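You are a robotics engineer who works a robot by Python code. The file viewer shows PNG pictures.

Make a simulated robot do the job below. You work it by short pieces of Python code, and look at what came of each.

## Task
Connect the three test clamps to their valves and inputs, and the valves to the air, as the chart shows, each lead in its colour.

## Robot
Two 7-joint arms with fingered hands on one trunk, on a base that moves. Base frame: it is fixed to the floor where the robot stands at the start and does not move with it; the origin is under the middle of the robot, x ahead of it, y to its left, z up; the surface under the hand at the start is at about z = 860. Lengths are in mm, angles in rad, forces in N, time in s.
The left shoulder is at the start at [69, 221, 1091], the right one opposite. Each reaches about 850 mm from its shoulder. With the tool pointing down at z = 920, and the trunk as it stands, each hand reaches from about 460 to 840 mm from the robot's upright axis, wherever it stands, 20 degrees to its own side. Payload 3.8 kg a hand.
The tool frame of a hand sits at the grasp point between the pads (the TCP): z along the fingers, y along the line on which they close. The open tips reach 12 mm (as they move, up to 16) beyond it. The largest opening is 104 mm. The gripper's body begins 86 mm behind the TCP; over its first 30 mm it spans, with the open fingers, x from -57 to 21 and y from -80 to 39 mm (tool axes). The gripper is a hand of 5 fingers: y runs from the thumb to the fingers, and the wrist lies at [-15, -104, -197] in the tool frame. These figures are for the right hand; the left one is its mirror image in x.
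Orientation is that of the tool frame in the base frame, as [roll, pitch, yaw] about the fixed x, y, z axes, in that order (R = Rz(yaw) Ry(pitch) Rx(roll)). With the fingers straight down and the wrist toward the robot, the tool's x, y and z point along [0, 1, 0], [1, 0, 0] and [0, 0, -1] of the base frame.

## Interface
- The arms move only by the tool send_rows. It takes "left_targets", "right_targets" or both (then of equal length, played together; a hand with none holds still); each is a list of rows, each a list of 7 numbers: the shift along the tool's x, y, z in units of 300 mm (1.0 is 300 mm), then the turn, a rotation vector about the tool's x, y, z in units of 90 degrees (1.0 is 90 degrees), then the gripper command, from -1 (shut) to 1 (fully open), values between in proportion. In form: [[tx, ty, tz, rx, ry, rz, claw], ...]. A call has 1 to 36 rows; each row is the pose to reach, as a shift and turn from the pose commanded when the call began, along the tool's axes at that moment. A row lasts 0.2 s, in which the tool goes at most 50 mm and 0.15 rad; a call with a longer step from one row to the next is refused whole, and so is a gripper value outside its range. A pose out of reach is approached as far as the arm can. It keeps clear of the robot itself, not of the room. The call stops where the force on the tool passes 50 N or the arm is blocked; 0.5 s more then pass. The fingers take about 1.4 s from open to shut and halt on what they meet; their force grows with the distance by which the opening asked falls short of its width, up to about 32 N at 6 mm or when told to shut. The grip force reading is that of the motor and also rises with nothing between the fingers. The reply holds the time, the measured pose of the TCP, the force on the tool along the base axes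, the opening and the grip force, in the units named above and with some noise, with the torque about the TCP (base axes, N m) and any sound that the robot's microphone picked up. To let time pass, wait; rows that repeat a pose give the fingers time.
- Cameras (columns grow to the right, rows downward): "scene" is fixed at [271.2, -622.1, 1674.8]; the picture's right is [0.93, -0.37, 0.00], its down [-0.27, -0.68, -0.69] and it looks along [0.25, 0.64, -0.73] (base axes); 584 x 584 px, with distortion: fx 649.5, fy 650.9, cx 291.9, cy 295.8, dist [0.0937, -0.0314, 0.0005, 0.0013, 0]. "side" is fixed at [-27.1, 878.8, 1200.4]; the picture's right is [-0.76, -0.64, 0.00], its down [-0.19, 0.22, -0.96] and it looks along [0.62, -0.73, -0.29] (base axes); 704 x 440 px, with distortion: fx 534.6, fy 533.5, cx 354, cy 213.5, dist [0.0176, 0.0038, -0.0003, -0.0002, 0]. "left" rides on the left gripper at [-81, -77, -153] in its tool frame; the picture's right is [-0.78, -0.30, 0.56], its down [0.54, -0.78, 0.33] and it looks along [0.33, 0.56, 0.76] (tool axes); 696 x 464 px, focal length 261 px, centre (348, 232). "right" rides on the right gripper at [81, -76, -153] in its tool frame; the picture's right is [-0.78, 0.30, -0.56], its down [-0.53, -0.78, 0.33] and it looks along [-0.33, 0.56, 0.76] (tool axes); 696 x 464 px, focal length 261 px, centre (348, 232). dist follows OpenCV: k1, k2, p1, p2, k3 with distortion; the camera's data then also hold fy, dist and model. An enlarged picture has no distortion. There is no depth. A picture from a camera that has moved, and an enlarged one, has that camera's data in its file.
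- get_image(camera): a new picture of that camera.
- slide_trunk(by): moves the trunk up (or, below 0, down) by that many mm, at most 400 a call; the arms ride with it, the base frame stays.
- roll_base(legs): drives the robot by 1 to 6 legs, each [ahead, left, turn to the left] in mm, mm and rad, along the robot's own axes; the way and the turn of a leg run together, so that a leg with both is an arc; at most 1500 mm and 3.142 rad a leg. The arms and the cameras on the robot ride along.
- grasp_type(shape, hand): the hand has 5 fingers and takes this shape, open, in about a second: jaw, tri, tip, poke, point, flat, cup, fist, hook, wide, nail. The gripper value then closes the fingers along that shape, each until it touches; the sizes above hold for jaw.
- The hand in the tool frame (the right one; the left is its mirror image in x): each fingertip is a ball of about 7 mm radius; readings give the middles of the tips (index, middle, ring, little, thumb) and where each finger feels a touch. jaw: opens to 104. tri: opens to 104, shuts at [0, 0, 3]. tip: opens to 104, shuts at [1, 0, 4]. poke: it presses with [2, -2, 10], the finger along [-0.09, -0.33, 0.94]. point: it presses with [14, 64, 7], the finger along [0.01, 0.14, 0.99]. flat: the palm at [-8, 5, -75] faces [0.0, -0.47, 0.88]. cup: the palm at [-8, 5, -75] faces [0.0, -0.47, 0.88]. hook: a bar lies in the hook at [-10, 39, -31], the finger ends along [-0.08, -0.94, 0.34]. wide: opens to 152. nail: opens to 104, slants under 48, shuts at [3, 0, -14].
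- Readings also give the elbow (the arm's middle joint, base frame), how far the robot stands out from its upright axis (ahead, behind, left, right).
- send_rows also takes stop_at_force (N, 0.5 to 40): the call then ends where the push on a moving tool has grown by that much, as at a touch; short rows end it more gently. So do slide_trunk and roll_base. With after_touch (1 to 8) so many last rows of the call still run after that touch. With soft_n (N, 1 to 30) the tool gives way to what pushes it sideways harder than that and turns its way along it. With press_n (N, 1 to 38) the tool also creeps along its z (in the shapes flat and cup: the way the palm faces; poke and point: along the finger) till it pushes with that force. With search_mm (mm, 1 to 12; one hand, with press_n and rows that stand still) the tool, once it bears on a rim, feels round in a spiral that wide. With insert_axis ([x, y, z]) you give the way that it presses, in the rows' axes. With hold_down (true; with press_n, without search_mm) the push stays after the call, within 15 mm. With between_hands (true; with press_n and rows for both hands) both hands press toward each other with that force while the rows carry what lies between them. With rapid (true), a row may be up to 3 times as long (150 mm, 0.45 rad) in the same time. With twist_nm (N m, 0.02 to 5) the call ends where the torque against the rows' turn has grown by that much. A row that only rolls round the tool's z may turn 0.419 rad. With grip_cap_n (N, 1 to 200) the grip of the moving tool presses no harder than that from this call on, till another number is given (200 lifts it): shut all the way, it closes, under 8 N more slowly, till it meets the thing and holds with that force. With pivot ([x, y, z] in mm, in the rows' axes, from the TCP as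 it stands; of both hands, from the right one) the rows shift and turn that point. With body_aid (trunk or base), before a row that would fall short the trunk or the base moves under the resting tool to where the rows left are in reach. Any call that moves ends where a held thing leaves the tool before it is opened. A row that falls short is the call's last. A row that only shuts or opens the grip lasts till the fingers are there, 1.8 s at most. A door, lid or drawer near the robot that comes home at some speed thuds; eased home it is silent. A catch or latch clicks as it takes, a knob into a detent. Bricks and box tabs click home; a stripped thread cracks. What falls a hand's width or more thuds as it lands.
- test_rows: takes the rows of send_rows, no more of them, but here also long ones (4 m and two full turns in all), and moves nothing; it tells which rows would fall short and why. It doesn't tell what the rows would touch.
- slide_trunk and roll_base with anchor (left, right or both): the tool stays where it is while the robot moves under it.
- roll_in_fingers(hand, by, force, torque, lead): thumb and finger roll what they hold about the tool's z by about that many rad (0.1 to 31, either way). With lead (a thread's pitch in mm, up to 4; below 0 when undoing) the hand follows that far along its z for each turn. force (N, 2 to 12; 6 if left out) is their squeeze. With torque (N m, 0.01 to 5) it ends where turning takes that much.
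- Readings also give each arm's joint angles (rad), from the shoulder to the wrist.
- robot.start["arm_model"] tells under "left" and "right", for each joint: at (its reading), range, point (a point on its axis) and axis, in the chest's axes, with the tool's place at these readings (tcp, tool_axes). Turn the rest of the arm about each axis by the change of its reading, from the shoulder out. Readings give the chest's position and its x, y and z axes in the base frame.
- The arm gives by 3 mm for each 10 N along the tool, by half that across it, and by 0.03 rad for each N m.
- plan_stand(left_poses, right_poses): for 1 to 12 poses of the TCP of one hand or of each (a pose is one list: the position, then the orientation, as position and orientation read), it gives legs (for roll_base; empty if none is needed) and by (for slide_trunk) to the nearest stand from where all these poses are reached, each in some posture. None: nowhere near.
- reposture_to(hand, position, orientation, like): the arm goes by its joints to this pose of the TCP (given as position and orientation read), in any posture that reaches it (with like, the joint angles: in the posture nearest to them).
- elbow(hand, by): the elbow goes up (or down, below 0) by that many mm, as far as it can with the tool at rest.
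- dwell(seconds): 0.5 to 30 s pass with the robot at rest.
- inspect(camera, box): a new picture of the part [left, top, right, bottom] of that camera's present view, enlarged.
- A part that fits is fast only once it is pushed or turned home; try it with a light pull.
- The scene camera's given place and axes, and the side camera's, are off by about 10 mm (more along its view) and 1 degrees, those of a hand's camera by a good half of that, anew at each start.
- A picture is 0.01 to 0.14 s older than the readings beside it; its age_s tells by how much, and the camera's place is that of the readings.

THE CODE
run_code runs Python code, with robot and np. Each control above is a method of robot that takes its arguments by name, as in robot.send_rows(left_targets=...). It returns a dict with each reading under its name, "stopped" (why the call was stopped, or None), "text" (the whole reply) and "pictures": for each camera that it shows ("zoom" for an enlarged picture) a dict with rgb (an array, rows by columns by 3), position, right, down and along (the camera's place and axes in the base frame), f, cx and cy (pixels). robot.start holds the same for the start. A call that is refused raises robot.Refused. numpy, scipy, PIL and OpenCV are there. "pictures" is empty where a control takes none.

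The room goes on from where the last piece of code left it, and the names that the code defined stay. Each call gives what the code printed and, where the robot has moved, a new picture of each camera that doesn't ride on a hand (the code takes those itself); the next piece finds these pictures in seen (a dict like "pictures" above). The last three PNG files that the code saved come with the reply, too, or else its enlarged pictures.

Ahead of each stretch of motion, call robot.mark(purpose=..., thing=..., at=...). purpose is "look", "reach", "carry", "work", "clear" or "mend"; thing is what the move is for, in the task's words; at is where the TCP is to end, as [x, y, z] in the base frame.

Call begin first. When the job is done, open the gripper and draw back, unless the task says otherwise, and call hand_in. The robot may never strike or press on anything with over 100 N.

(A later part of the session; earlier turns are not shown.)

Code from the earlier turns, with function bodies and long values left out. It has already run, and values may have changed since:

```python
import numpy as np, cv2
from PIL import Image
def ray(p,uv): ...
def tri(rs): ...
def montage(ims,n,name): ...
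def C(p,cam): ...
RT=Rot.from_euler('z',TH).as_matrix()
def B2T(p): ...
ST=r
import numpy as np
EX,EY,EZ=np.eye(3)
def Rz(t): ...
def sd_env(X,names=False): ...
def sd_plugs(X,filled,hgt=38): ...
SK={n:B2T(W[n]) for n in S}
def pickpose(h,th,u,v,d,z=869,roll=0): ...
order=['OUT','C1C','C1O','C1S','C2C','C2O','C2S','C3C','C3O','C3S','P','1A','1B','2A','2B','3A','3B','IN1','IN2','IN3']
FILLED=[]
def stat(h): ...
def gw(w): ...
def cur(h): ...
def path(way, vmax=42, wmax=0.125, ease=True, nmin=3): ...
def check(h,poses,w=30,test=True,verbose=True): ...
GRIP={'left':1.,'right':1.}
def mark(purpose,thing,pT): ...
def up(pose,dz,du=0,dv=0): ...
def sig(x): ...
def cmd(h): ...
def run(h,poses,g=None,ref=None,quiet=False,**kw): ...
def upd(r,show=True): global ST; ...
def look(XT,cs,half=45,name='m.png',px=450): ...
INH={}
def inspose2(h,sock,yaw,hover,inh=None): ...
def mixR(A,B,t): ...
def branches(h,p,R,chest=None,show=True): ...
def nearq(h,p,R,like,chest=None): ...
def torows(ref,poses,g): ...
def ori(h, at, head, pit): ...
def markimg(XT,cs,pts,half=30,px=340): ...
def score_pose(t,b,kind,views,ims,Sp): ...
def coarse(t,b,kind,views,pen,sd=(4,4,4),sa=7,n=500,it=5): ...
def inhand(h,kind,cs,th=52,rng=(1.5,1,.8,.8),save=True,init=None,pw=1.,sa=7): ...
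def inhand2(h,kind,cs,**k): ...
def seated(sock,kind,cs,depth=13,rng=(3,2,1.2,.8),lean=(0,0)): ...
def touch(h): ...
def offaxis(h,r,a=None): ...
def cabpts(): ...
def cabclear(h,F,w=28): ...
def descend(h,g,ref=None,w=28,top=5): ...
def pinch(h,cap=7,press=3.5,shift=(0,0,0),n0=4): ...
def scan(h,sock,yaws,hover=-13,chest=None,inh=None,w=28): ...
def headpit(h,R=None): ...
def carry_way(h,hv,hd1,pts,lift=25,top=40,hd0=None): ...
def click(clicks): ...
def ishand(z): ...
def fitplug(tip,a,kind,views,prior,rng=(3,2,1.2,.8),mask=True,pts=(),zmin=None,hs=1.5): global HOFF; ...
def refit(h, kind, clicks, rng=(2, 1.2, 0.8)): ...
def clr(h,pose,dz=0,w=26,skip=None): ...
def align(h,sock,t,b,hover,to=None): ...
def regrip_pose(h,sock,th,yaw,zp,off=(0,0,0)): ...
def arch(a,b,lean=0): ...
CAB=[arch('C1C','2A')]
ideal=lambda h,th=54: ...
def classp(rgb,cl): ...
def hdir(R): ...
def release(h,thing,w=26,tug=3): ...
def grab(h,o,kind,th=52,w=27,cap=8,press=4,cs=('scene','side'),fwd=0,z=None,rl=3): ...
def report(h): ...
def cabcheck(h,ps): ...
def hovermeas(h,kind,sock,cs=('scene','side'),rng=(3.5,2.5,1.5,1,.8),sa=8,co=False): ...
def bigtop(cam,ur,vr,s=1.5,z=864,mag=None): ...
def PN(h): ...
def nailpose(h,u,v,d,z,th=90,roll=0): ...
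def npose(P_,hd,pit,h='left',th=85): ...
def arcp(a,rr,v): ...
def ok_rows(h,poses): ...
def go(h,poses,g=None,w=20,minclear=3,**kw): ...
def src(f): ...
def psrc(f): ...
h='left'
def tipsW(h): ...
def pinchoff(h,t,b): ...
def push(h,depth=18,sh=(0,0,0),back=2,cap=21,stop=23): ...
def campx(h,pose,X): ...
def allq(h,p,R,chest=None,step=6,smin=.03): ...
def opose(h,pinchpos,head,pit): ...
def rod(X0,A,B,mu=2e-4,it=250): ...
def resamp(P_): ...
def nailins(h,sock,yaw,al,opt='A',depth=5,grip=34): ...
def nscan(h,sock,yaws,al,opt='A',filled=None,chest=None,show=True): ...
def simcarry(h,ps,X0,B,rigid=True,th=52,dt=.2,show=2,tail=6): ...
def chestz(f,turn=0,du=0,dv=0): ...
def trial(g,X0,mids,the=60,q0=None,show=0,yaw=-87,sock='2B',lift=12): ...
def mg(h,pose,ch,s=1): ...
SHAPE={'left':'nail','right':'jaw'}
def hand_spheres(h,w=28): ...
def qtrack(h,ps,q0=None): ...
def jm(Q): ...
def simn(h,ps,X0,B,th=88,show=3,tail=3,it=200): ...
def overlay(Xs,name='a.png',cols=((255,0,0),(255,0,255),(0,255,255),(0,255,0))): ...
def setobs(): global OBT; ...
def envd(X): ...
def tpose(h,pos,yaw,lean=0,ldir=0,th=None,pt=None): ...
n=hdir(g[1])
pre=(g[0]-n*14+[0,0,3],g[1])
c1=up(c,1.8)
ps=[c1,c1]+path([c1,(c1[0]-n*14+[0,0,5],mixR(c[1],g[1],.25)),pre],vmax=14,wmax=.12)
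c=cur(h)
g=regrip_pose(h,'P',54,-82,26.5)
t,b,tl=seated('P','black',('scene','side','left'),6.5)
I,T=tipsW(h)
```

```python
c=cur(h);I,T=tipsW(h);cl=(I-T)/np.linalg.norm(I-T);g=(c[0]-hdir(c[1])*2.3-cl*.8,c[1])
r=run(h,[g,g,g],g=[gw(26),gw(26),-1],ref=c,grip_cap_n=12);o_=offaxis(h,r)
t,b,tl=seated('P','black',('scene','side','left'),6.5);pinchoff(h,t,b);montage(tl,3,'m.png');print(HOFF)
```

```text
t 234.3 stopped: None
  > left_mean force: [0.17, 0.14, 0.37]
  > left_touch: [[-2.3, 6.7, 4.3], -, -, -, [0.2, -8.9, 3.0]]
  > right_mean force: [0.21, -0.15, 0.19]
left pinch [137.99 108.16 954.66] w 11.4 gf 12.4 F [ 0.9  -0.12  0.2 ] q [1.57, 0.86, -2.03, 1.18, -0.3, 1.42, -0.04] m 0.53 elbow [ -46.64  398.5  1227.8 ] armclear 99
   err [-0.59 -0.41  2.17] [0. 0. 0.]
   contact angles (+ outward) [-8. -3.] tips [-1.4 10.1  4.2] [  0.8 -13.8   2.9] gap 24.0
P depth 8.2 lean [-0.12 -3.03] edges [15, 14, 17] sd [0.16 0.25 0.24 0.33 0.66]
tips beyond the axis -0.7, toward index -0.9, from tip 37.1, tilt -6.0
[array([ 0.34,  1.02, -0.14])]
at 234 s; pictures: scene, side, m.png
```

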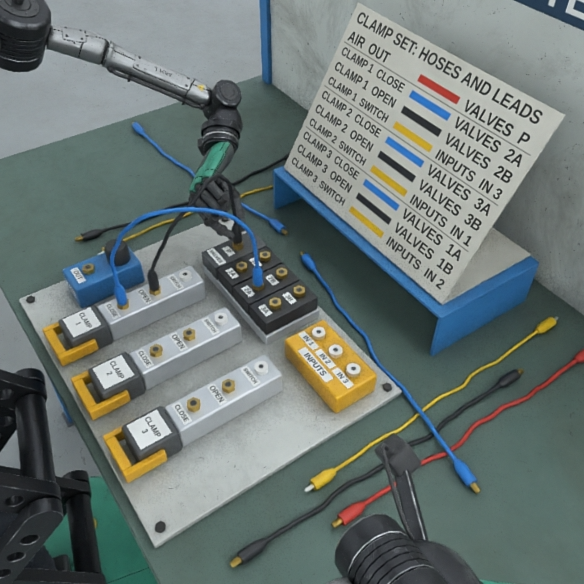

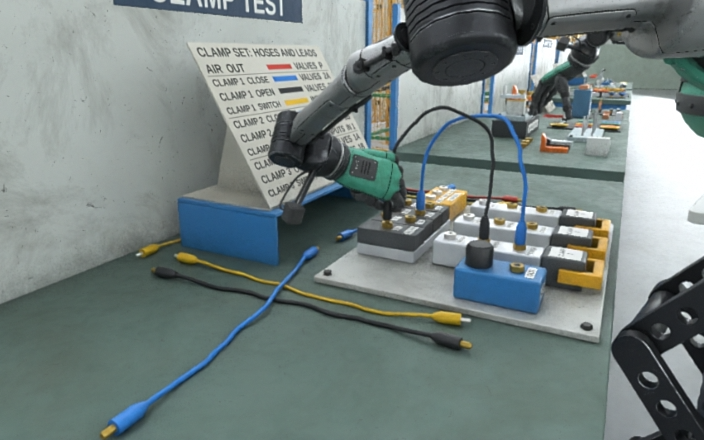

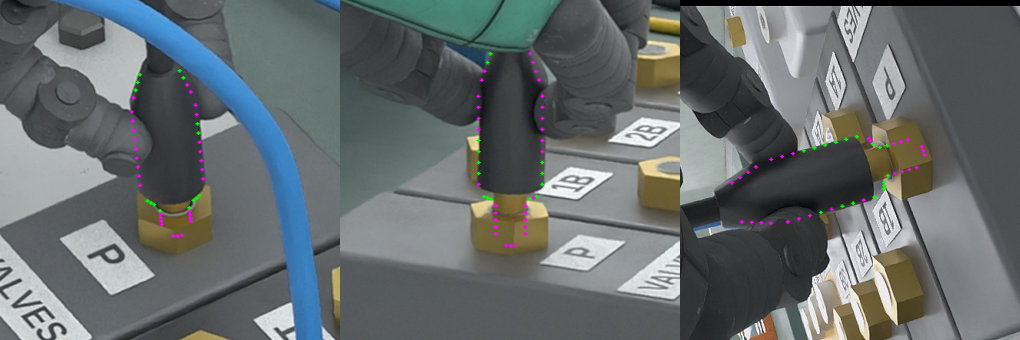

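```python
c=cur(h);t=SK['P']+[0,-.2,-6.8];b=np.array([0,-.04,-1]);b/=np.linalg.norm(b);INH[h]=((t-c[0])@c[1],b@c[1])
hv=inspose2(h,'2B',-87,6);clr(h,hv,-20,15,'2B');branches(h,*hv)
mid=((c[0]+hv[0])/2+[2,0,15],mixR(c[1],hv[1],.6))
ps=[up(c,5),up(c,12)]+path([up(c,12),up(c,19,3,-8),mid,up(hv,7,0,4),hv],vmax=28,nmin=5);print(len(ps))
mark('carry','black lead to VALVES 2B',hv[0]);r=go(h,ps,g=-1,ref=c);offaxis(h,r)
t,b=hovermeas(h,'black','2B',rng=(2.5,1.5,1,.8))
```

```text
clear env 30 valves [ -2.  19. -13.] | nuts 25 [ -2.  19. -13.] | plugs 10 [ 11.  36. -28.]
   q6+1 0.45 [1.58, 0.49, -2.07, 0.88, -0.21, 1.49, 0.01] elbow [ -13.9   299.3  1227.93]
   q6-1 0.20 [1.02, 0.4, -0.74, 0.88, 1.85, -1.8, -2.8] elbow [ -45.22  288.44 1116.2 ]
8
8 rows; min: hand 34@0, plugs 14@7, arm 54@7, other 445@7, body 213@7, joint% 51@6 valves  jump 0.10 qend [1.55, 0.5, -1.99, 0.88, -0.28, 1.49, 0.04]
t 236.5 stopped: None
  > left_touch: [[0.1, 7.2, 5.0], -, -, -, [1.4, -8.4, 4.1]]
left pinch [159.63   7.53 966.35] w 9.8 gf 5.0 F [ 0.68  0.25 -1.1 ] q [1.54, 0.51, -1.98, 0.88, -0.29, 1.49, 0.03] m 0.51 elbow [ -15.78  303.16 1220.8 ] armclear 53
   err [-1.72  0.62 -1.15] [-0.2  -0.07 -0.39]
   contact angles (+ outward) [13. 12.] tips [-0.9 12.9  4.2] [ -0.7 -15.8   3.5] gap 28.7
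in hand: theta 49.7 skew 1.3 pinch from tip 34.3 lateral -0.6 outward 2.4
tip-socket [-1.19 -2.15  5.87] lean [-0.89 -2.14] edges [19, 24, 26] sd [0.13 0.21 0.18 0.22 0.36] [array([-0.01,  1.49,  0.71])]
at 237 s; pictures: scene, side, m.png
```

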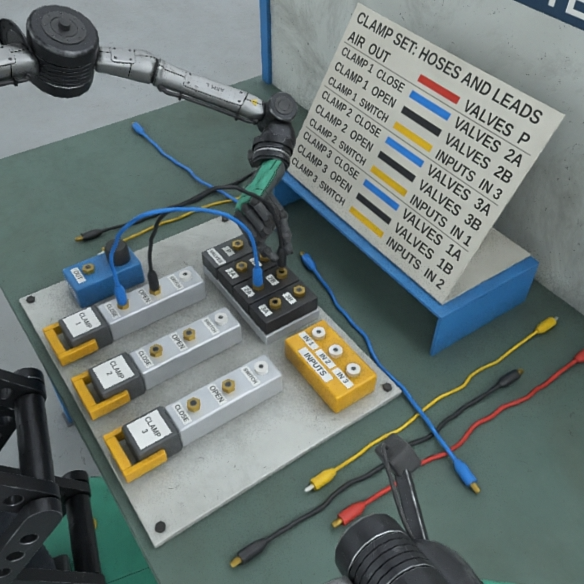

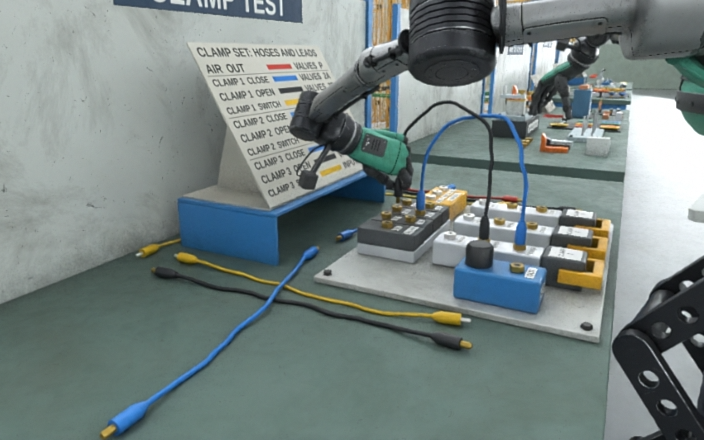

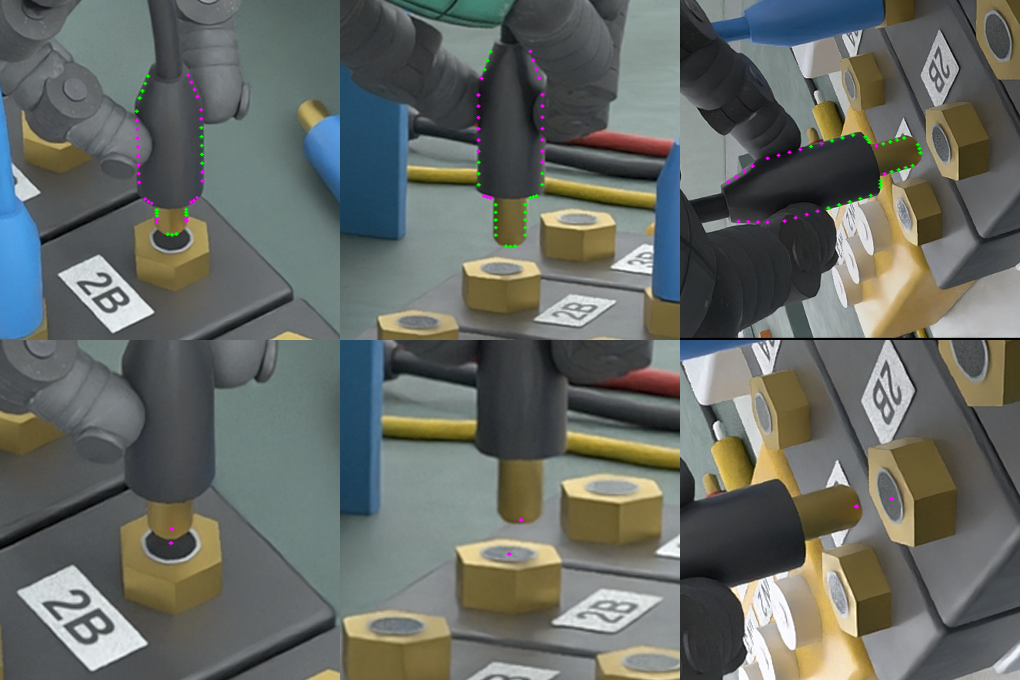

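```python
def tocatch(h,sock,t,b,stop=4,upright=1.,extra=9.5):
    c=cur(h);z0=t[2]-SK[sock][2];to=b*(1-upright)-EZ*upright;a1=align(h,sock,t,b,min(z0,3.5),to+1e-6);z1=min(z0,3.5)
    ps=path([c,a1],vmax=6,wmax=.06,nmin=2)+[up(a1,-d_) for d_ in np.arange(1.5,z1+extra+.1,2.5)]
    r=run(h,ps,g=-1,ref=c,stop_at_force=stop);return r
mark('work','black lead to VALVES 2B',cur(h)[0]-[0,0,19]);r=tocatch(h,'2B',t,b);o_=offaxis(h,r)
t,b,tl=seated('2B','black',('scene','side','left'),6.5);pinchoff(h,t,b);montage(tl,3,'m.png');print(HOFF)
```

```text
t 238.6 stopped: stopped in row 8 (left hand): the force on the tool changed by as much as was asked; the commanded pose now lies on the row's line, as far along as the tool got
  > left_touch: [[-1.3, 7.6, 5.4], -, -, -, [2.6, -8.4, 4.6]]
left pinch [161.05   6.15 959.94] w 8.0 gf 8.0 F [-0.99 -0.27  0.7 ] q [1.54, 0.5, -2.0, 0.88, -0.31, 1.48, 0.04] m 0.53 elbow [ -10.87  300.93 1221.9 ] armclear 54
   err [ 0.77 -2.23  7.4 ] [0.05 0.18 0.02]
   contact angles (+ outward) [ 7. 19.] tips [-1.7 11.   5.1] [  1.5 -14.3   3. ] gap 25.6
2B depth 2.0 lean [3.83 0.96] edges [19, 20, 13] sd [0.13 0.26 0.39 0.27 0.38]
tips beyond the axis -0.0, toward index -0.3, from tip 36.1, tilt -9.7
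[array([ 2.98,  2.65, -6.23])]
at 239 s; pictures: scene, side, m.png
```

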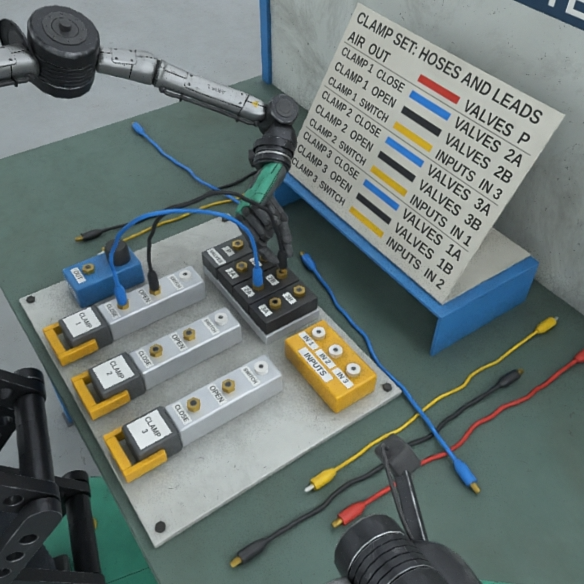

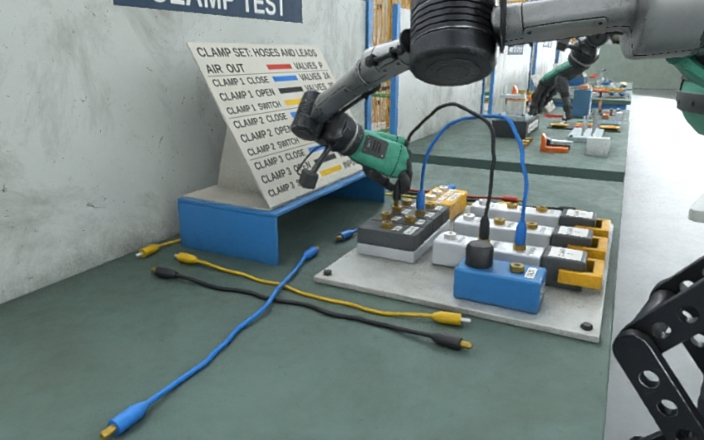

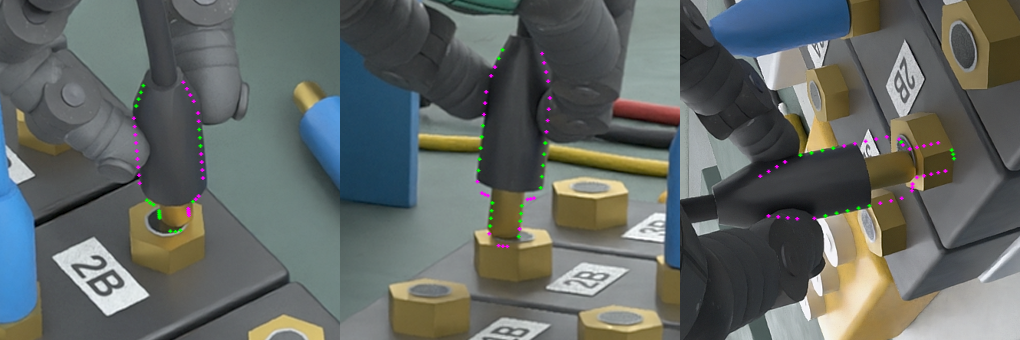

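```python
t,b=hovermeas(h,'black','2B',rng=(3,2,1.2,.8))
```

```text
in hand: theta 51.9 skew -3.6 pinch from tip 34.1 lateral 0.6 outward 0.6
tip-socket [2.45 0.32 0.06] lean [4.6  2.39] edges [13, 24, 21] sd [0.13 0.25 0.24 0.25 0.42] [array([1.75, 0.34, 0.99])]
at 239 s; pictures: m.png
```

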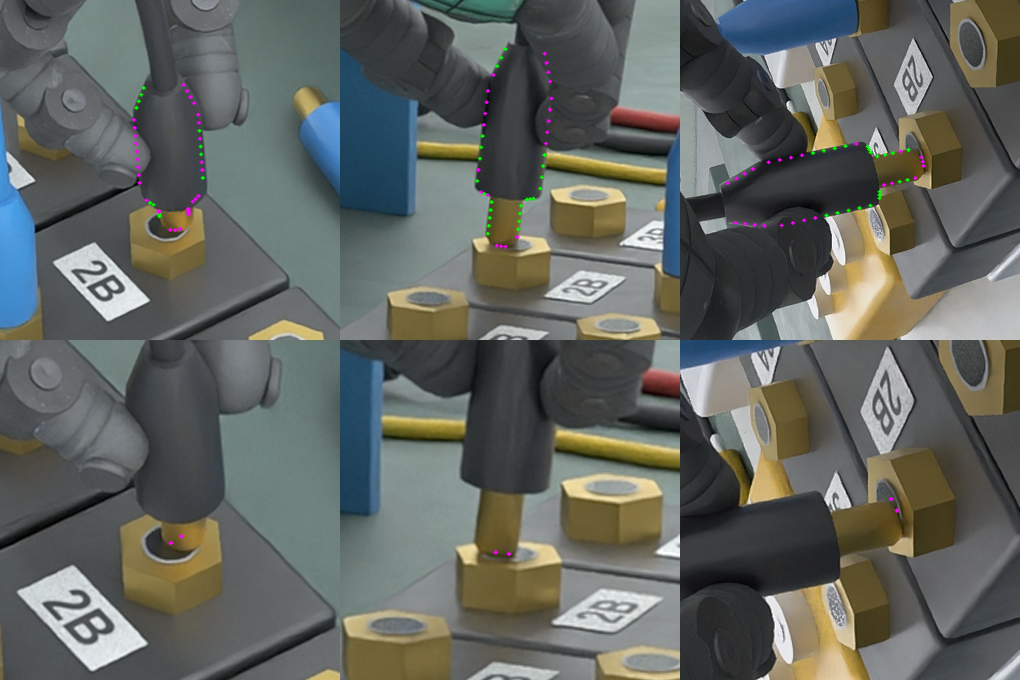

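```python
c=cur(h);a1=align(h,'2B',t,b,1.5)
ps=[up(c,1.8)]+path([up(c,1.8),a1],vmax=6,wmax=.05,nmin=2)+[a1]+[up(a1,-d_) for d_ in(2,4.5,7,9,10.5)]
r=run(h,ps,g=-1,ref=c,stop_at_force=4);o_=offaxis(h,r)
t,b,tl=seated('2B','black',('scene','side','left'),6.5);pinchoff(h,t,b);montage(tl,3,'m.png');print(HOFF)
```

```text
t 241.4 stopped: stopped in row 11 (left hand): the force on the tool changed by as much as was asked; the commanded pose now lies on the row's line, as far along as the tool got
  > left_touch: [[-0.6, 6.3, 5.1], -, -, -, [1.0, -9.3, 3.4]]
left pinch [162.06   8.44 954.05] w 5.5 gf 10.5 F [-0.44  0.73  0.1 ] q [1.47, 0.44, -1.96, 0.72, -0.26, 1.6, 0.03] m 0.41 elbow [ -14.28  281.9  1200.4 ] armclear 36
   err [0.7  1.16 2.98] [0.12 0.09 0.16]
   contact angles (+ outward) [6. 0.] tips [-1.6 10.2  5.3] [  1.5 -14.3   3. ] gap 24.8
2B depth 6.2 lean [-0.88  1.51] edges [17, 18, 21] sd [0.13 0.2  0.22 0.26 0.45]
tips beyond the axis -2.8, toward index -1.5, from tip 34.1, tilt -5.3
[array([0.94, 0.75, 0.99])]
at 241 s; pictures: scene, side, m.png
```

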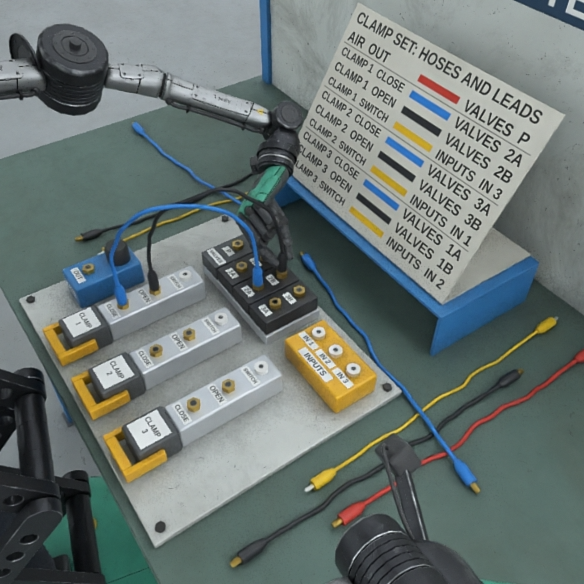

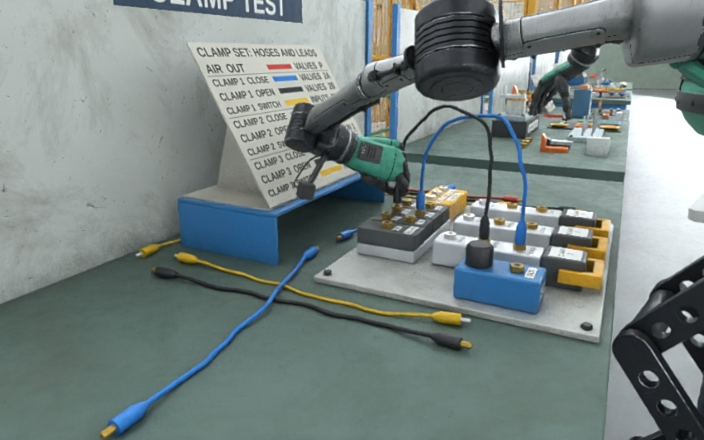

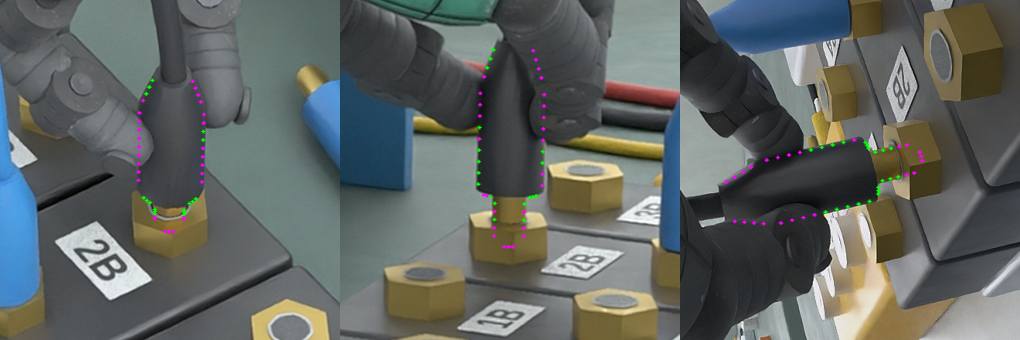

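```python
clr(h,cur(h),-14,15,'2B');I,T=tipsW(h);cl=(I-T)/np.linalg.norm(I-T)
def push(h,depth=20,side=3,back=1.8,cap=22,stop=25,sh=(0,0,0)):
    c=cur(h);I,T=tipsW(h);cl=I-T;cl[2]=0;cl/=np.linalg.norm(cl);ds=[0]+[d for d in(2,5,8,11,13.5,16,18,20,22) if d<depth]+[depth];n=hdir(c[1])
    ps=[(c[0]+np.array(sh)*min(1,(i+1)/2)-(cl*side+n*back)*min(1,d/13)-[0,0,d],c[1]) for i,d in enumerate(ds)]
    r=run(h,ps,g=-1,ref=c,grip_cap_n=cap,stop_at_force=stop);offaxis(h,r);globals()['LASTREF']=ps[-1];return r
r=push(h,19.5,2.6,2.2)
t,b,tl=seated('2B','black',('scene','side','left'),12.8 if 'snap' in r['text'] else 8);montage(tl,3,'m.png')
```

```text
clear env 24 valves [ -2.  19. -13.] | nuts 22 [ -2.  19. -13.] | plugs 9 [ 11.  36. -28.]
t 243.4 stopped: None
  > left_touch: [[0.2, 7.5, 4.3], -, -, -, [4.9, -6.7, 2.8]]
  > heard: snap
left pinch [162.73  11.24 941.78] w 5.4 gf 22.3 F [-4.52  2.13 11.9 ] q [1.43, 0.39, -1.96, 0.61, -0.26, 1.65, -0.01] m 0.36 elbow [ -17.9   268.78 1189.3 ] armclear 27
   err [-1.92  0.52  7.2 ] [-0.48  0.15 -0.27]
   contact angles (+ outward) [-2.  7.] tips [-0.9 12.1  4.9] [  4.8 -10.4   2.7] gap 23.3
2B depth 13.1 lean [-1.26 -4.83] edges [13, 10, 11] sd [0.17 0.23 0.19 0.54 0.74]
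at 243 s; pictures: scene, side, m.png
```

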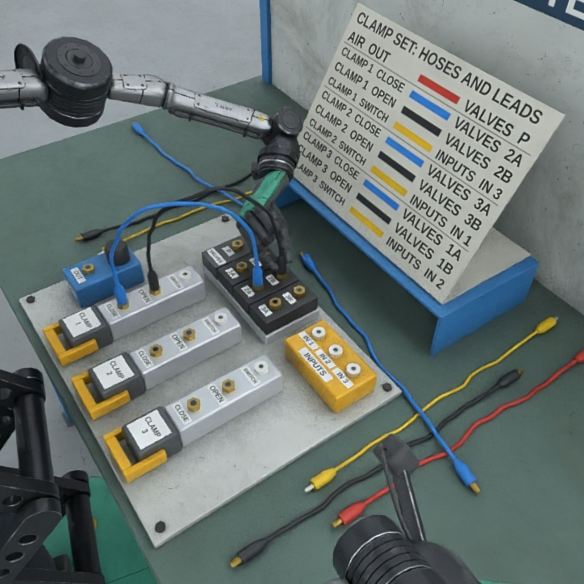

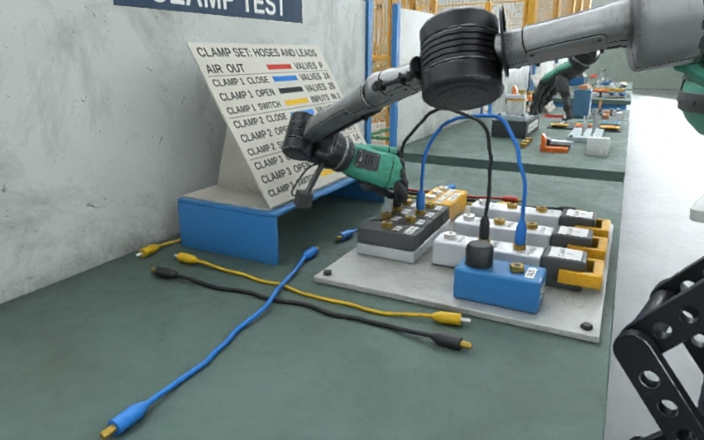

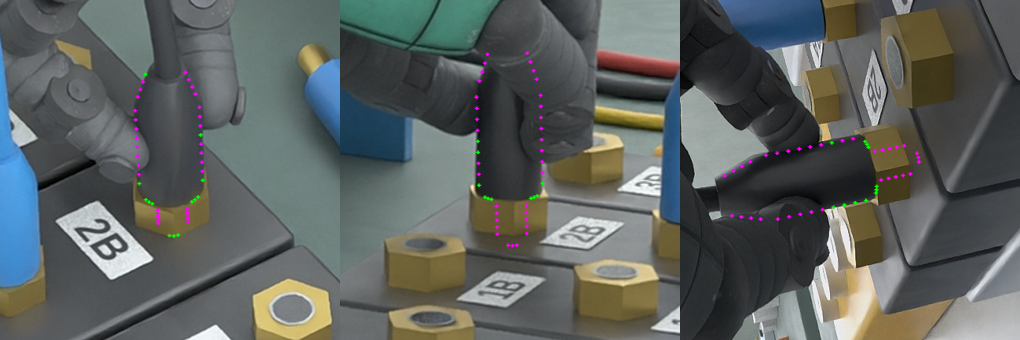

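```python
r=release(h,'black lead at VALVES 2B',w=24);FILLED.append('2B');CAB.append(arch('C1O','2B'));setobs()
PLG={'bB_l':(187,620,90),'bB_r':(258,168,-80),'k2_n':(-40,340,180),'k2_f':(412,343,0),'yL_n':(-25,275,180),'yL_f':(421,281,0),'yW_l':(513,280,90),'bC_l':(251,47,90),'bC_r':(180,-400,-90),'yR_n':(20,-302,180),'yR_f':(474,-285,0),'kR_n':(-103,-330,180),'kR_f':(347,-327,0),'rd_n':(24,-361,180),'rd_f':(477,-359,0)}
ims=[]
for k,(u,v,d_) in PLG.items():
    X=np.array([u-25*np.cos(np.radians(d_)),v-25*np.sin(np.radians(d_)),866]);cam='side' if v>200 else 'scene'
    im=look(X,(cam,),48,None,330)[0].copy();cv2.putText(im,k,(5,20),0,.6,(255,255,255),2);ims.append(im)
montage(ims,5,'m.png')
```

```text
t 244.9 stopped: None
left pinch [162.66  13.44 943.45] w 27.5 gf 0.0 F [ 0.05 -0.22  0.5 ] q [1.44, 0.42, -1.96, 0.68, -0.27, 1.61, 0.01] m 0.39 elbow [ -17.66  274.79 1196.5 ] armclear 29
   err [ 1.72  1.33 -6.51] [ 0.49 -0.26  0.12]
at 245 s; pictures: scene, side, m.png
```

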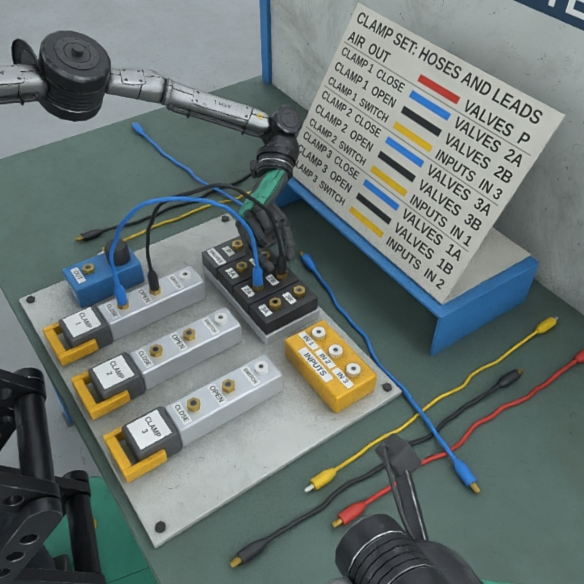

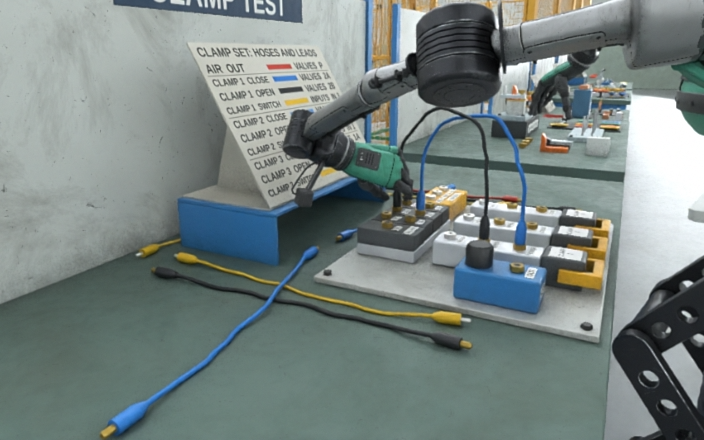

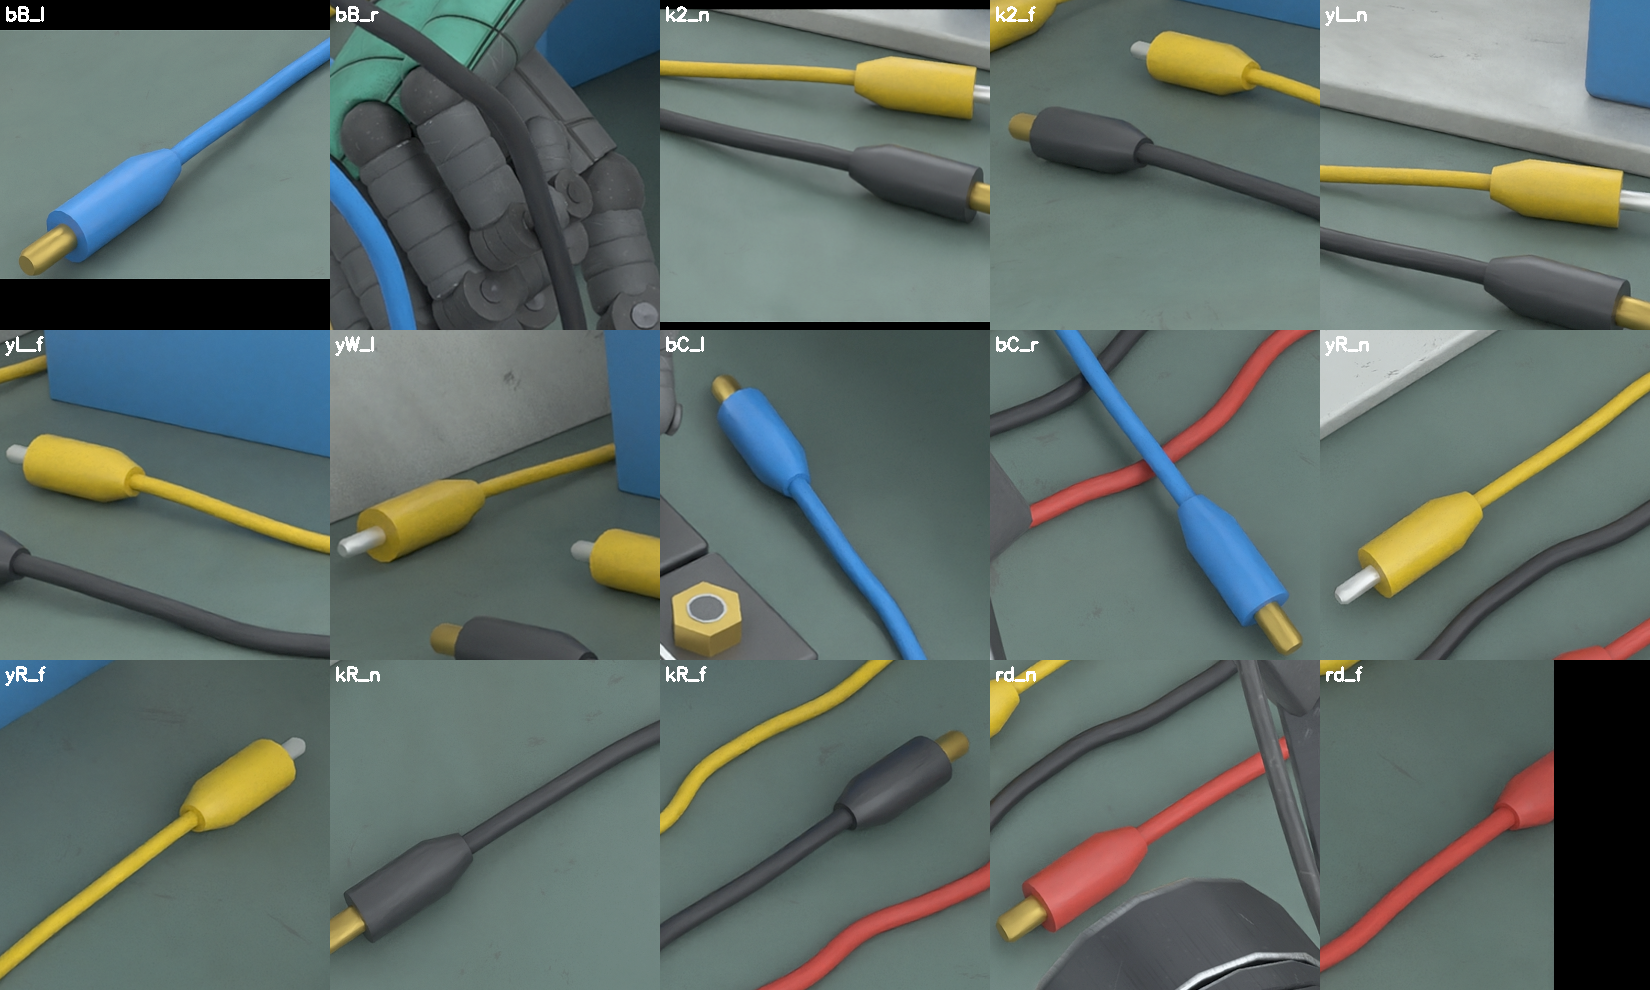

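```python
p,R=cur(h);X=p+R@[-85,-83,-162]
ims=markimg(X,('side','scene'),[X+20*R@np.array(e) for e in((0,0,0),(-1,0,0),(1,0,0),(0,1,0),(0,-1,0),(0,0,1),(0,0,-1))],45,400)
Xk,e=tri([ray(C(seen['side'],'side'),np.array([618,340])),ray(C(seen['scene'],'scene'),np.array([38,385]))]);print('knee',B2T(Xk),e);montage(ims,2,'m.png');print(R[:,0])
def rng_(ys,ok):
    s='';prev=None
    for y,o_ in zip(ys,ok):
        if o_ and prev is None:prev=y
        if not o_ and prev is not None:s+='[%d..%d]'%(prev,last);prev=None
        last=y
    return s+('[%d..%d]'%(prev,ys[-1]) if prev is not None else '')
def fits(h,sock,filled,mode,ys,al=10):
    sv=SHAPE[h];SHAPE[h]='nail' if mode=='N' else 'tip';Hs=hand_spheres(h,22);out=[]
    for y in ys:
        p,R=nailins(h,sock,y,al,'A',6.3,35) if mode=='N' else inspose2(h,sock,y,-17,ideal(h,54));X=Hs[:,:3]@R.T+p
        out.append(min((sd_env(X)-Hs[:,3])[2:].min(),(sd_plugs(X,[k for k in order if k!=sock],0)-Hs[:,3]-2)[2:].min(),(sd_plugs(X,[k for k in filled if k!=sock],36)-Hs[:,3]).min()))
    SHAPE[h]=sv;return np.array(out)
ys=np.arange(-180,180,5);F_=list(FILLED)
for sock in['3B','3A','C2O','C2C','C2S','IN1','1B','1A','C3O','C3C','C3S','IN2','IN3','C1S','P','OUT']:
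    print(sock.ljust(4),' | '.join('%s %s %s'%(h_[0],m,rng_(ys,fits(h_,sock,F_,m,ys)>=3)) for h_ in('right','left') for m in'NT'));F_.append(sock)
```

```text
knee [-233.96  115.46  803.43] [3.5682588152210175, 3.5682588152210104]
[ 0.07 -0.62  0.78]
3B   r N [75..90] | r T [-95..-90][5..95] | l N [35..40][75..80][130..150] | l T [-35..-35][-5..140]
3A   r N [20..45] | r T [-80..-80][-10..110] | l N [35..40] | l T [-90..-85][-35..-30][-10..95][160..160]
C2O  r N  | r T [-180..-120][-95..140][175..175] | l N  | l T [-180..-175][-140..-75][-50..175]
C2C  r N [-65..10] | r T [-180..-160][-105..130][175..175] | l N [-10..65] | l T [-180..-175][-130..-90][-65..105][160..175]
C2S  r N  | r T [-180..-105][-85..-50][-5..20][75..175] | l N  | l T [-180..-75][-20..5][50..175]
IN1  r N [-150..-150][25..105] | r T [-150..-140][-115..-105][-85..-70][-45..115] | l N [80..160] | l T [-100..-95][-70..-60][-40..-20][0..165]
1B   r N [-150..-55][-25..-20] | r T [-140..-45][-25..-10][35..35] | l N [-90..-25] | l T [-95..-5][90..95]
1A   r N [-55..-55][-25..-20] | r T [-160..-160][-95..-75][-55..-45][-25..-10][5..35][85..90] | l N [-65..-30] | l T [-110..-30][-10..5][70..80]
C3O  r N [20..105] | r T [-150..170] | l N [75..160] | l T [-180..-140][-120..-120][-100..175]
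C3C  r N [-65..75] | r T [-170..-160][-105..130] | l N [-10..80] | l T [-180..-175][-120..105][160..175]
C3S  r N [100..105][140..140] | r T [-180..-165][-125..-50][-5..20][75..175] | l N [105..160] | l T [-180..-120][-100..-100][-80..-75][-20..5][50..175]
IN2  r N [25..115] | r T [-90..-90][-5..120] | l N [60..155] | l T [-180..-180][-100..-90][-10..5][25..175]
IN3  r N [25..130] | r T [-75..-65][-5..130] | l N [45..155] | l T [-180..-175][-100..-90][-25..-10][5..175]
C1S  r N [-145..-105] | r T [-180..-50][-5..20][75..100][120..175] | l N  | l T [-180..-75][-20..5][50..145][170..175]
P    r N [-145..-75][-40..-40] | r T [-155..-60][-40..-30][-15..5][60..65] | l N [-105..-35] | l T [-110..-15][115..120]
OUT  r N [-55..15][35..35] | r T [-180..-170][-85..60][80..80][90..110] | l N [-55..50] | l T [-115..85][165..175]
at 245 s; pictures: m.png
```

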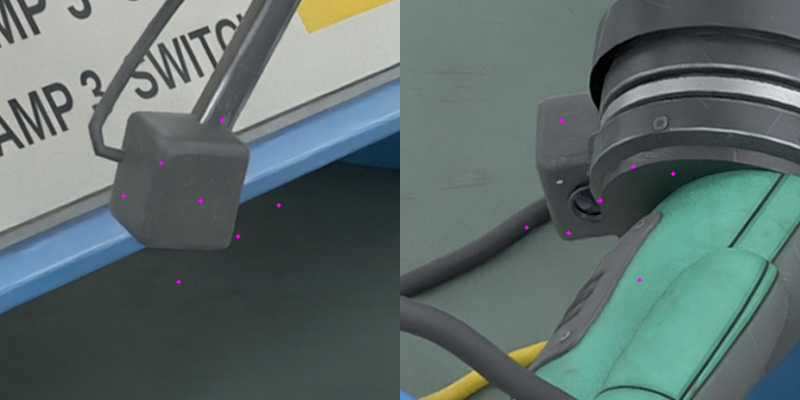

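```python
H='right';SHAPE[H]='tip'
def mg2(h,pose,ch):
    b=branches(h,*pose,ch,False);return '/'.join('%.2f'%b[s][0] if s in b else ' -  ' for s in(1,-1))
T_={'bC_l':pickpose(H,58,251,47,90,868,8),'3A0':inspose2(H,'3A',0,0,ideal(H,54)),'3A60':inspose2(H,'3A',60,0,ideal(H,54)),'bC_r':nailpose(H,180,-400,-90,868,86),'C2C N60':nailins(H,'C2C',60,12),'kR_f':pickpose(H,52,347,-327,0,868),'3B87':inspose2(H,'3B',87,0,ideal(H,54)),'kR_n':nailpose(H,-103,-330,180,868,86),'C2O N60':nailins(H,'C2O',60,12),'IN1 N70':nailins(H,'IN1',70,12),'C2S100':inspose2(H,'C2S',100,0,ideal(H,54))}
print(' '*22,*[k.ljust(9) for k in T_])
for f_,dv,tn in((0,0,0),(0,-86,27),(0,-160,27),(0,-160,14),(.4,-130,27)):
    ch=chestz(f_,tn,0,dv);print(('f %.1f dv %d turn %d'%(f_,dv,tn)).ljust(22),*[mg2(H,p_,ch) for p_ in T_.values()])
for th_,rl in((58,-8),(58,8),(54,8),(54,12),(54,-12)):
    g=pickpose(H,th_,251,47,90,868,rl);print(th_,rl,end=' ');clr(H,g,0,24);cabcheck(H,[g])
```

```text
bC_l      3A0       3A60      bC_r      C2C N60   kR_f      3B87      kR_n      C2O N60   IN1 N70   C2S100   
f 0.0 dv 0 turn 0       -  / -   0.53/0.61 0.76/0.35  -  / -   0.44/0.17  -  / -    -  / -   0.86/0.82 0.49/0.15  -  / -   0.27/0.08
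f 0.0 dv -86 turn 27   0.65/0.70 0.10/0.31 0.87/0.62  -  / -   0.34/0.19 0.40/0.40 0.38/0.12 0.40/0.40 0.49/0.20 0.66/0.10 0.65/0.24
f 0.0 dv -160 turn 27  0.65/0.65  -  /0.43 0.92/0.70  -  / -   0.40/0.40 0.40/0.40 0.37/0.14 0.28/0.28 0.55/0.38 0.66/0.15 0.69/0.29
f 0.0 dv -160 turn 14   -  / -   -0.04/0.60 0.90/0.61  -  / -   0.46/0.38  -  / -    -  / -   0.41/0.41 0.52/0.35 0.65/0.18 0.55/0.18
f 0.4 dv -130 turn 27  0.63/0.67 -0.00/0.21 0.71/0.71 0.33/0.29 0.14/0.14 0.40/0.40 0.35/0.27 0.15/0.15 0.30/0.30 0.65/0.19 0.69/0.39
58 -8 clear env 3 stand [  6.  31. -79.] | nuts -4 [ -15.  -55. -135.] | plugs 2 [ -15.  -55. -135.]
   cable clear min -3@0
58 8 clear env -14 stand [  2.  18. -90.] | nuts 25 [ -15.  -55. -135.] | plugs 23 [ -15.  -55. -135.]
   cable clear min 24@0
54 8 clear env -14 stand [  2.  18. -90.] | nuts 20 [ -15.  -55. -135.] | plugs 26 [ -15.  -55. -135.]
   cable clear min 25@0
54 12 clear env -18 stand [  2.  18. -90.] | nuts 27 [ -15.  -55. -135.] | plugs 32 [ -15.  -55. -135.]
   cable clear min 33@0
54 -12 clear env -3 valves [ -15.  -55. -135.] | nuts -17 [ -15.  -55. -135.] | plugs 5 [ -15.  -55. -135.]
   cable clear min 1@0
at 245 s; pictures: none, as the robot has not moved
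```

```python
ys=np.arange(30,125,5);np.set_printoptions(precision=0,suppress=True,linewidth=200);print('           ',ys)
for sock,F_ in(('C2C',FILLED+['3A']),('C2O',FILLED+['3A','C2C','3B']),('C2O',FILLED+['3B']),('3B',FILLED+['C2O']),('3A',FILLED+['C2O','3B','C2C']),('IN1',FILLED+['3A','C2C','3B','C2O','C2S']),('C3O',FILLED+['3A','C2C','3B'])):
    print(sock.ljust(4),'N13',len(F_),fits(H,sock,F_,'N',ys,13))
for sock,F_ in(('3A',FILLED),('3B',FILLED+['3A','C2C']),('C2S',FILLED+['3A','C2C','3B','C2O']),('C2O',FILLED+['3A','C2C'])):print(sock.ljust(4),'T  ',len(F_),fits(H,sock,F_,'T',ys))
np.set_printoptions(precision=2,suppress=True,linewidth=160)
for u_,v_ in((245,-150),(245,-180),(240,-210)):
    for rl in(-1.5,1.5):g=pickpose(H,53,u_,v_,88,868,rl);print(u_,v_,rl,end=' ');clr(H,g,0,26)
Image.fromarray(bigtop('scene',(-230,520),(-690,100),1.3,864,1.01)).save('a.png')
```

```text
[ 30  35  40  45  50  55  60  65  70  75  80  85  90  95 100 105 110 115 120]
C2C  N13 5 [-13.  -5.   2.   8.  11.  11.  11.  11.  11.  11.  11.  11.   9.   1.  -8. -18. -21. -11.  -7.]
C2O  N13 7 [-13.  -9.  -8. -10.  -8.  -5.  -9. -10.  -9.  -6.  -2.   1.   1.  -5. -18. -29. -29. -29. -29.]
C2O  N13 5 [-13.  -4.   9.  11.  11.  11.  11.  11.  11.  11.  11.  11.   9.  -5. -18. -29. -29. -29. -29.]
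3B   N13 5 [  5.  -9. -23. -23. -23. -23. -23. -17.  -1.  14.  19.  19.   9.  -3. -15. -27. -37. -46. -47.]
3A   N13 7 [ 12.  15.  17.   8.  -7. -23. -23. -23. -23. -23. -17.  -7. -10. -11.  -9.  -6.  -7. -10. -14.]
IN1  N13 9 [ 18.  19.  19.  19.  19.  19.  19.  19.  19.  19.  19.  19.  19.  19.  19.  11.   0. -16. -34.]
C3O  N13 7 [ 21.  21.  21.  21.  21.  21.  21.  21.  21.  21.  21.  21.  20.  20.  20.  14.   6.  -6. -19.]
3A   T   4 [20. 21. 21. 21. 21. 21. 21. 21. 21. 21. 21. 21. 21. 21. 21. 21. 11. -0. -8.]
3B   T   6 [  0.  -4.  -7. -11. -12. -11.  -7.  -4.  -3.  -1.   1.   4.   8.   7.  -5. -10. -20. -21. -17.]
C2S  T   8 [-3. -5. -6. -8. -9. -8. -5. -1.  2.  4.  6.  9. 12. 15. 19. 21. 21. 20. 15.]
C2O  T   6 [-3. -5. -6. -8. -9. -8. -5. -1.  2.  4.  6.  9. 12. 15. 19. 21. 21. 21. 21.]
245 -150 -1.5 clear env 2 stand [  6.  31. -79.] | nuts 22 [ -15.  -55. -135.] | plugs 164 [  0. -20.   3.]
245 -150 1.5 clear env -2 stand [  6.  31. -79.] | nuts 28 [ -15.  -55. -135.] | plugs 163 [  0. -20.   3.]
245 -180 -1.5 clear env -1 legR [-11.  34. -52.] | nuts 40 [ -15.  -55. -135.] | plugs 190 [  0. -20.   3.]
245 -180 1.5 clear env -3 legR [  5.  33. -64.] | nuts 44 [ -15.  -55. -135.] | plugs 190 [  0. -20.   3.]
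240 -210 -1.5 clear env 2 legR [  3.  36. -33.] | nuts 53 [  4. -27. -52.] | plugs 217 [  0. -20.   3.]
240 -210 1.5 clear env 1 legR [  3.  36. -33.] | nuts 55 [  4. -27. -52.] | plugs 217 [  0. -20.   3.]
at 245 s; pictures: a.png
```

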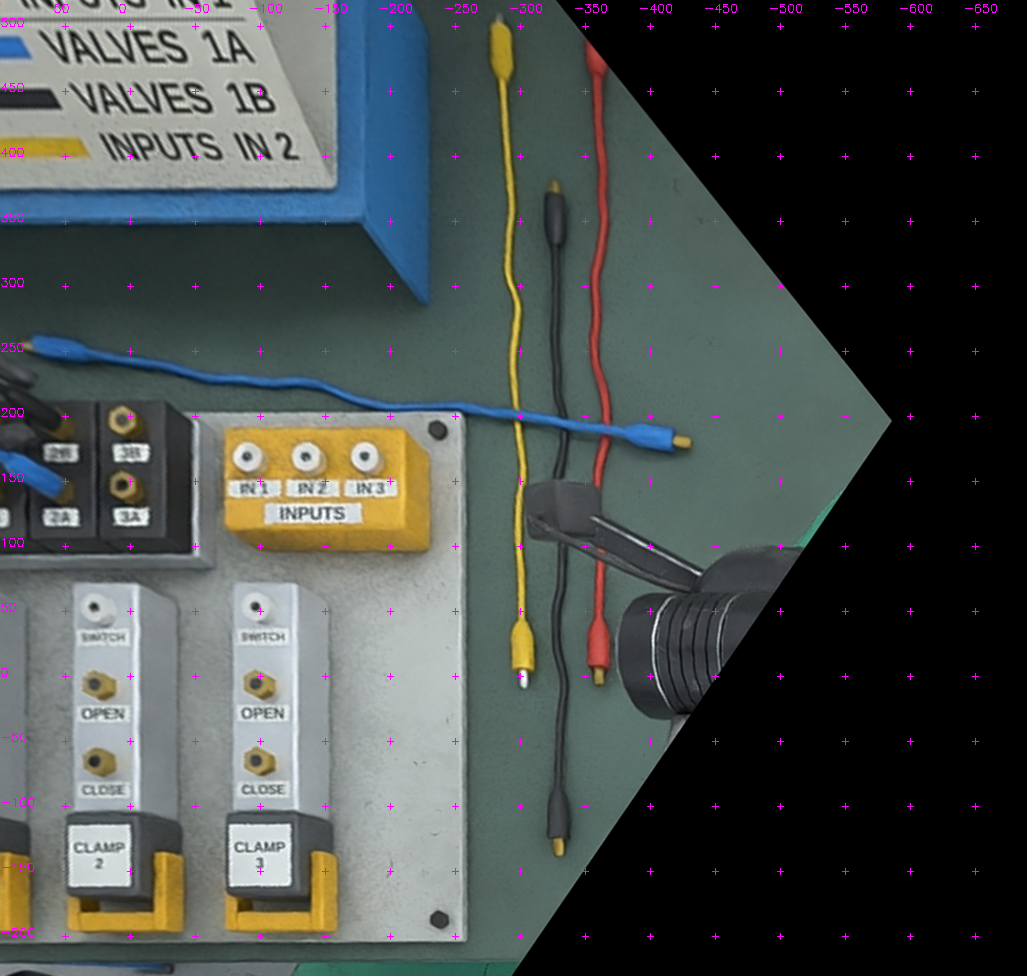

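```python
h='left';c=cur(h);n=hdir(c[1]);pk=pickpose(h,70,20,440,60,1080)
way=[c,(c[0]-n*25+[0,0,10],c[1]),(c[0]-n*75+[-10,0,55],mixR(c[1],pk[1],.12)),(np.array([110,270,1060.]),mixR(c[1],pk[1],.55)),pk]
psL=path(way,vmax=45,wmax=.13);check(h,psL,26);cabcheck(h,psL[1:])
o0=B2T(np.array([*ST['robot x, y, heading'][:2],0.]));print(o0,np.degrees(np.arctan2(*(RT.T@EX)[[1,0]])))
def moved(pose,f,du,dv,turn):
    Z=Rz(np.radians(turn*f));return o0+np.array([du,dv,0])*f+Z@(pose[0]-o0),Z@pose[1]
for f_ in(0,.33,.66,1):
    print(f_,moved(pk,f_,0,-143,27)[0].round(),moved(cur(H),f_,0,-143,27)[0].round());clr(H,moved(cur(H),f_,0,-143,27),0,100)
Xk=np.array([-234,115,803.]);ah=RT.T@EX;le=RT.T@EY;a_,l_=(Xk-o0)@ah,(Xk-o0)@le;print('knee ahead,left',a_,l_)
```

```text
14 rows; min: hand 21@0, plugs 12@0, arm 32@0, other 441@0, body 206@0, joint% -24@13 valves  jump 0.20 qend [2.44, 1.49, -2.39, 2.04, -1.67, 2.25, 0.31]
   test: left hand would fall short: row 12, 13, 14 (row 12: joint 3, 6 at its end (1 is at the shoulder); short by 23.0 mm and 0.07 rad; another posture of the arm reaches the last pose; with body_aid the robot looks for a place from which the rows are in reach)
   cable clear min 40@0
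[-376.26   43.58    0.  ] -13.725285915985873
0 [  19.  439. 1084.] [ -20. -581. 1050.]
clear env 195 table [  2.  52. -13.] | nuts 401 [  85.  -83. -162.] | plugs 533 [  85.  -83. -162.]
0.33 [ -47.  448. 1084.] [  73. -566. 1050.]
clear env 195 table [  2.  52. -13.] | nuts 363 [  2. -53. -20.] | plugs 507 [  85.  -83. -162.]
0.66 [-121.  447. 1084.] [ 154. -536. 1050.]
clear env 195 table [  2.  52. -13.] | nuts 328 [  2. -53. -20.] | plugs 482 [  85.  -83. -162.]
1 [-203.  432. 1084.] [ 225. -494. 1050.]
clear env 195 table [  2.  52. -13.] | nuts 298 [  2. -53. -20.] | plugs 455 [  85.  -83. -162.]
knee ahead,left 121.25474867442354 103.13865827288858
at 245 s; pictures: scene, side
```

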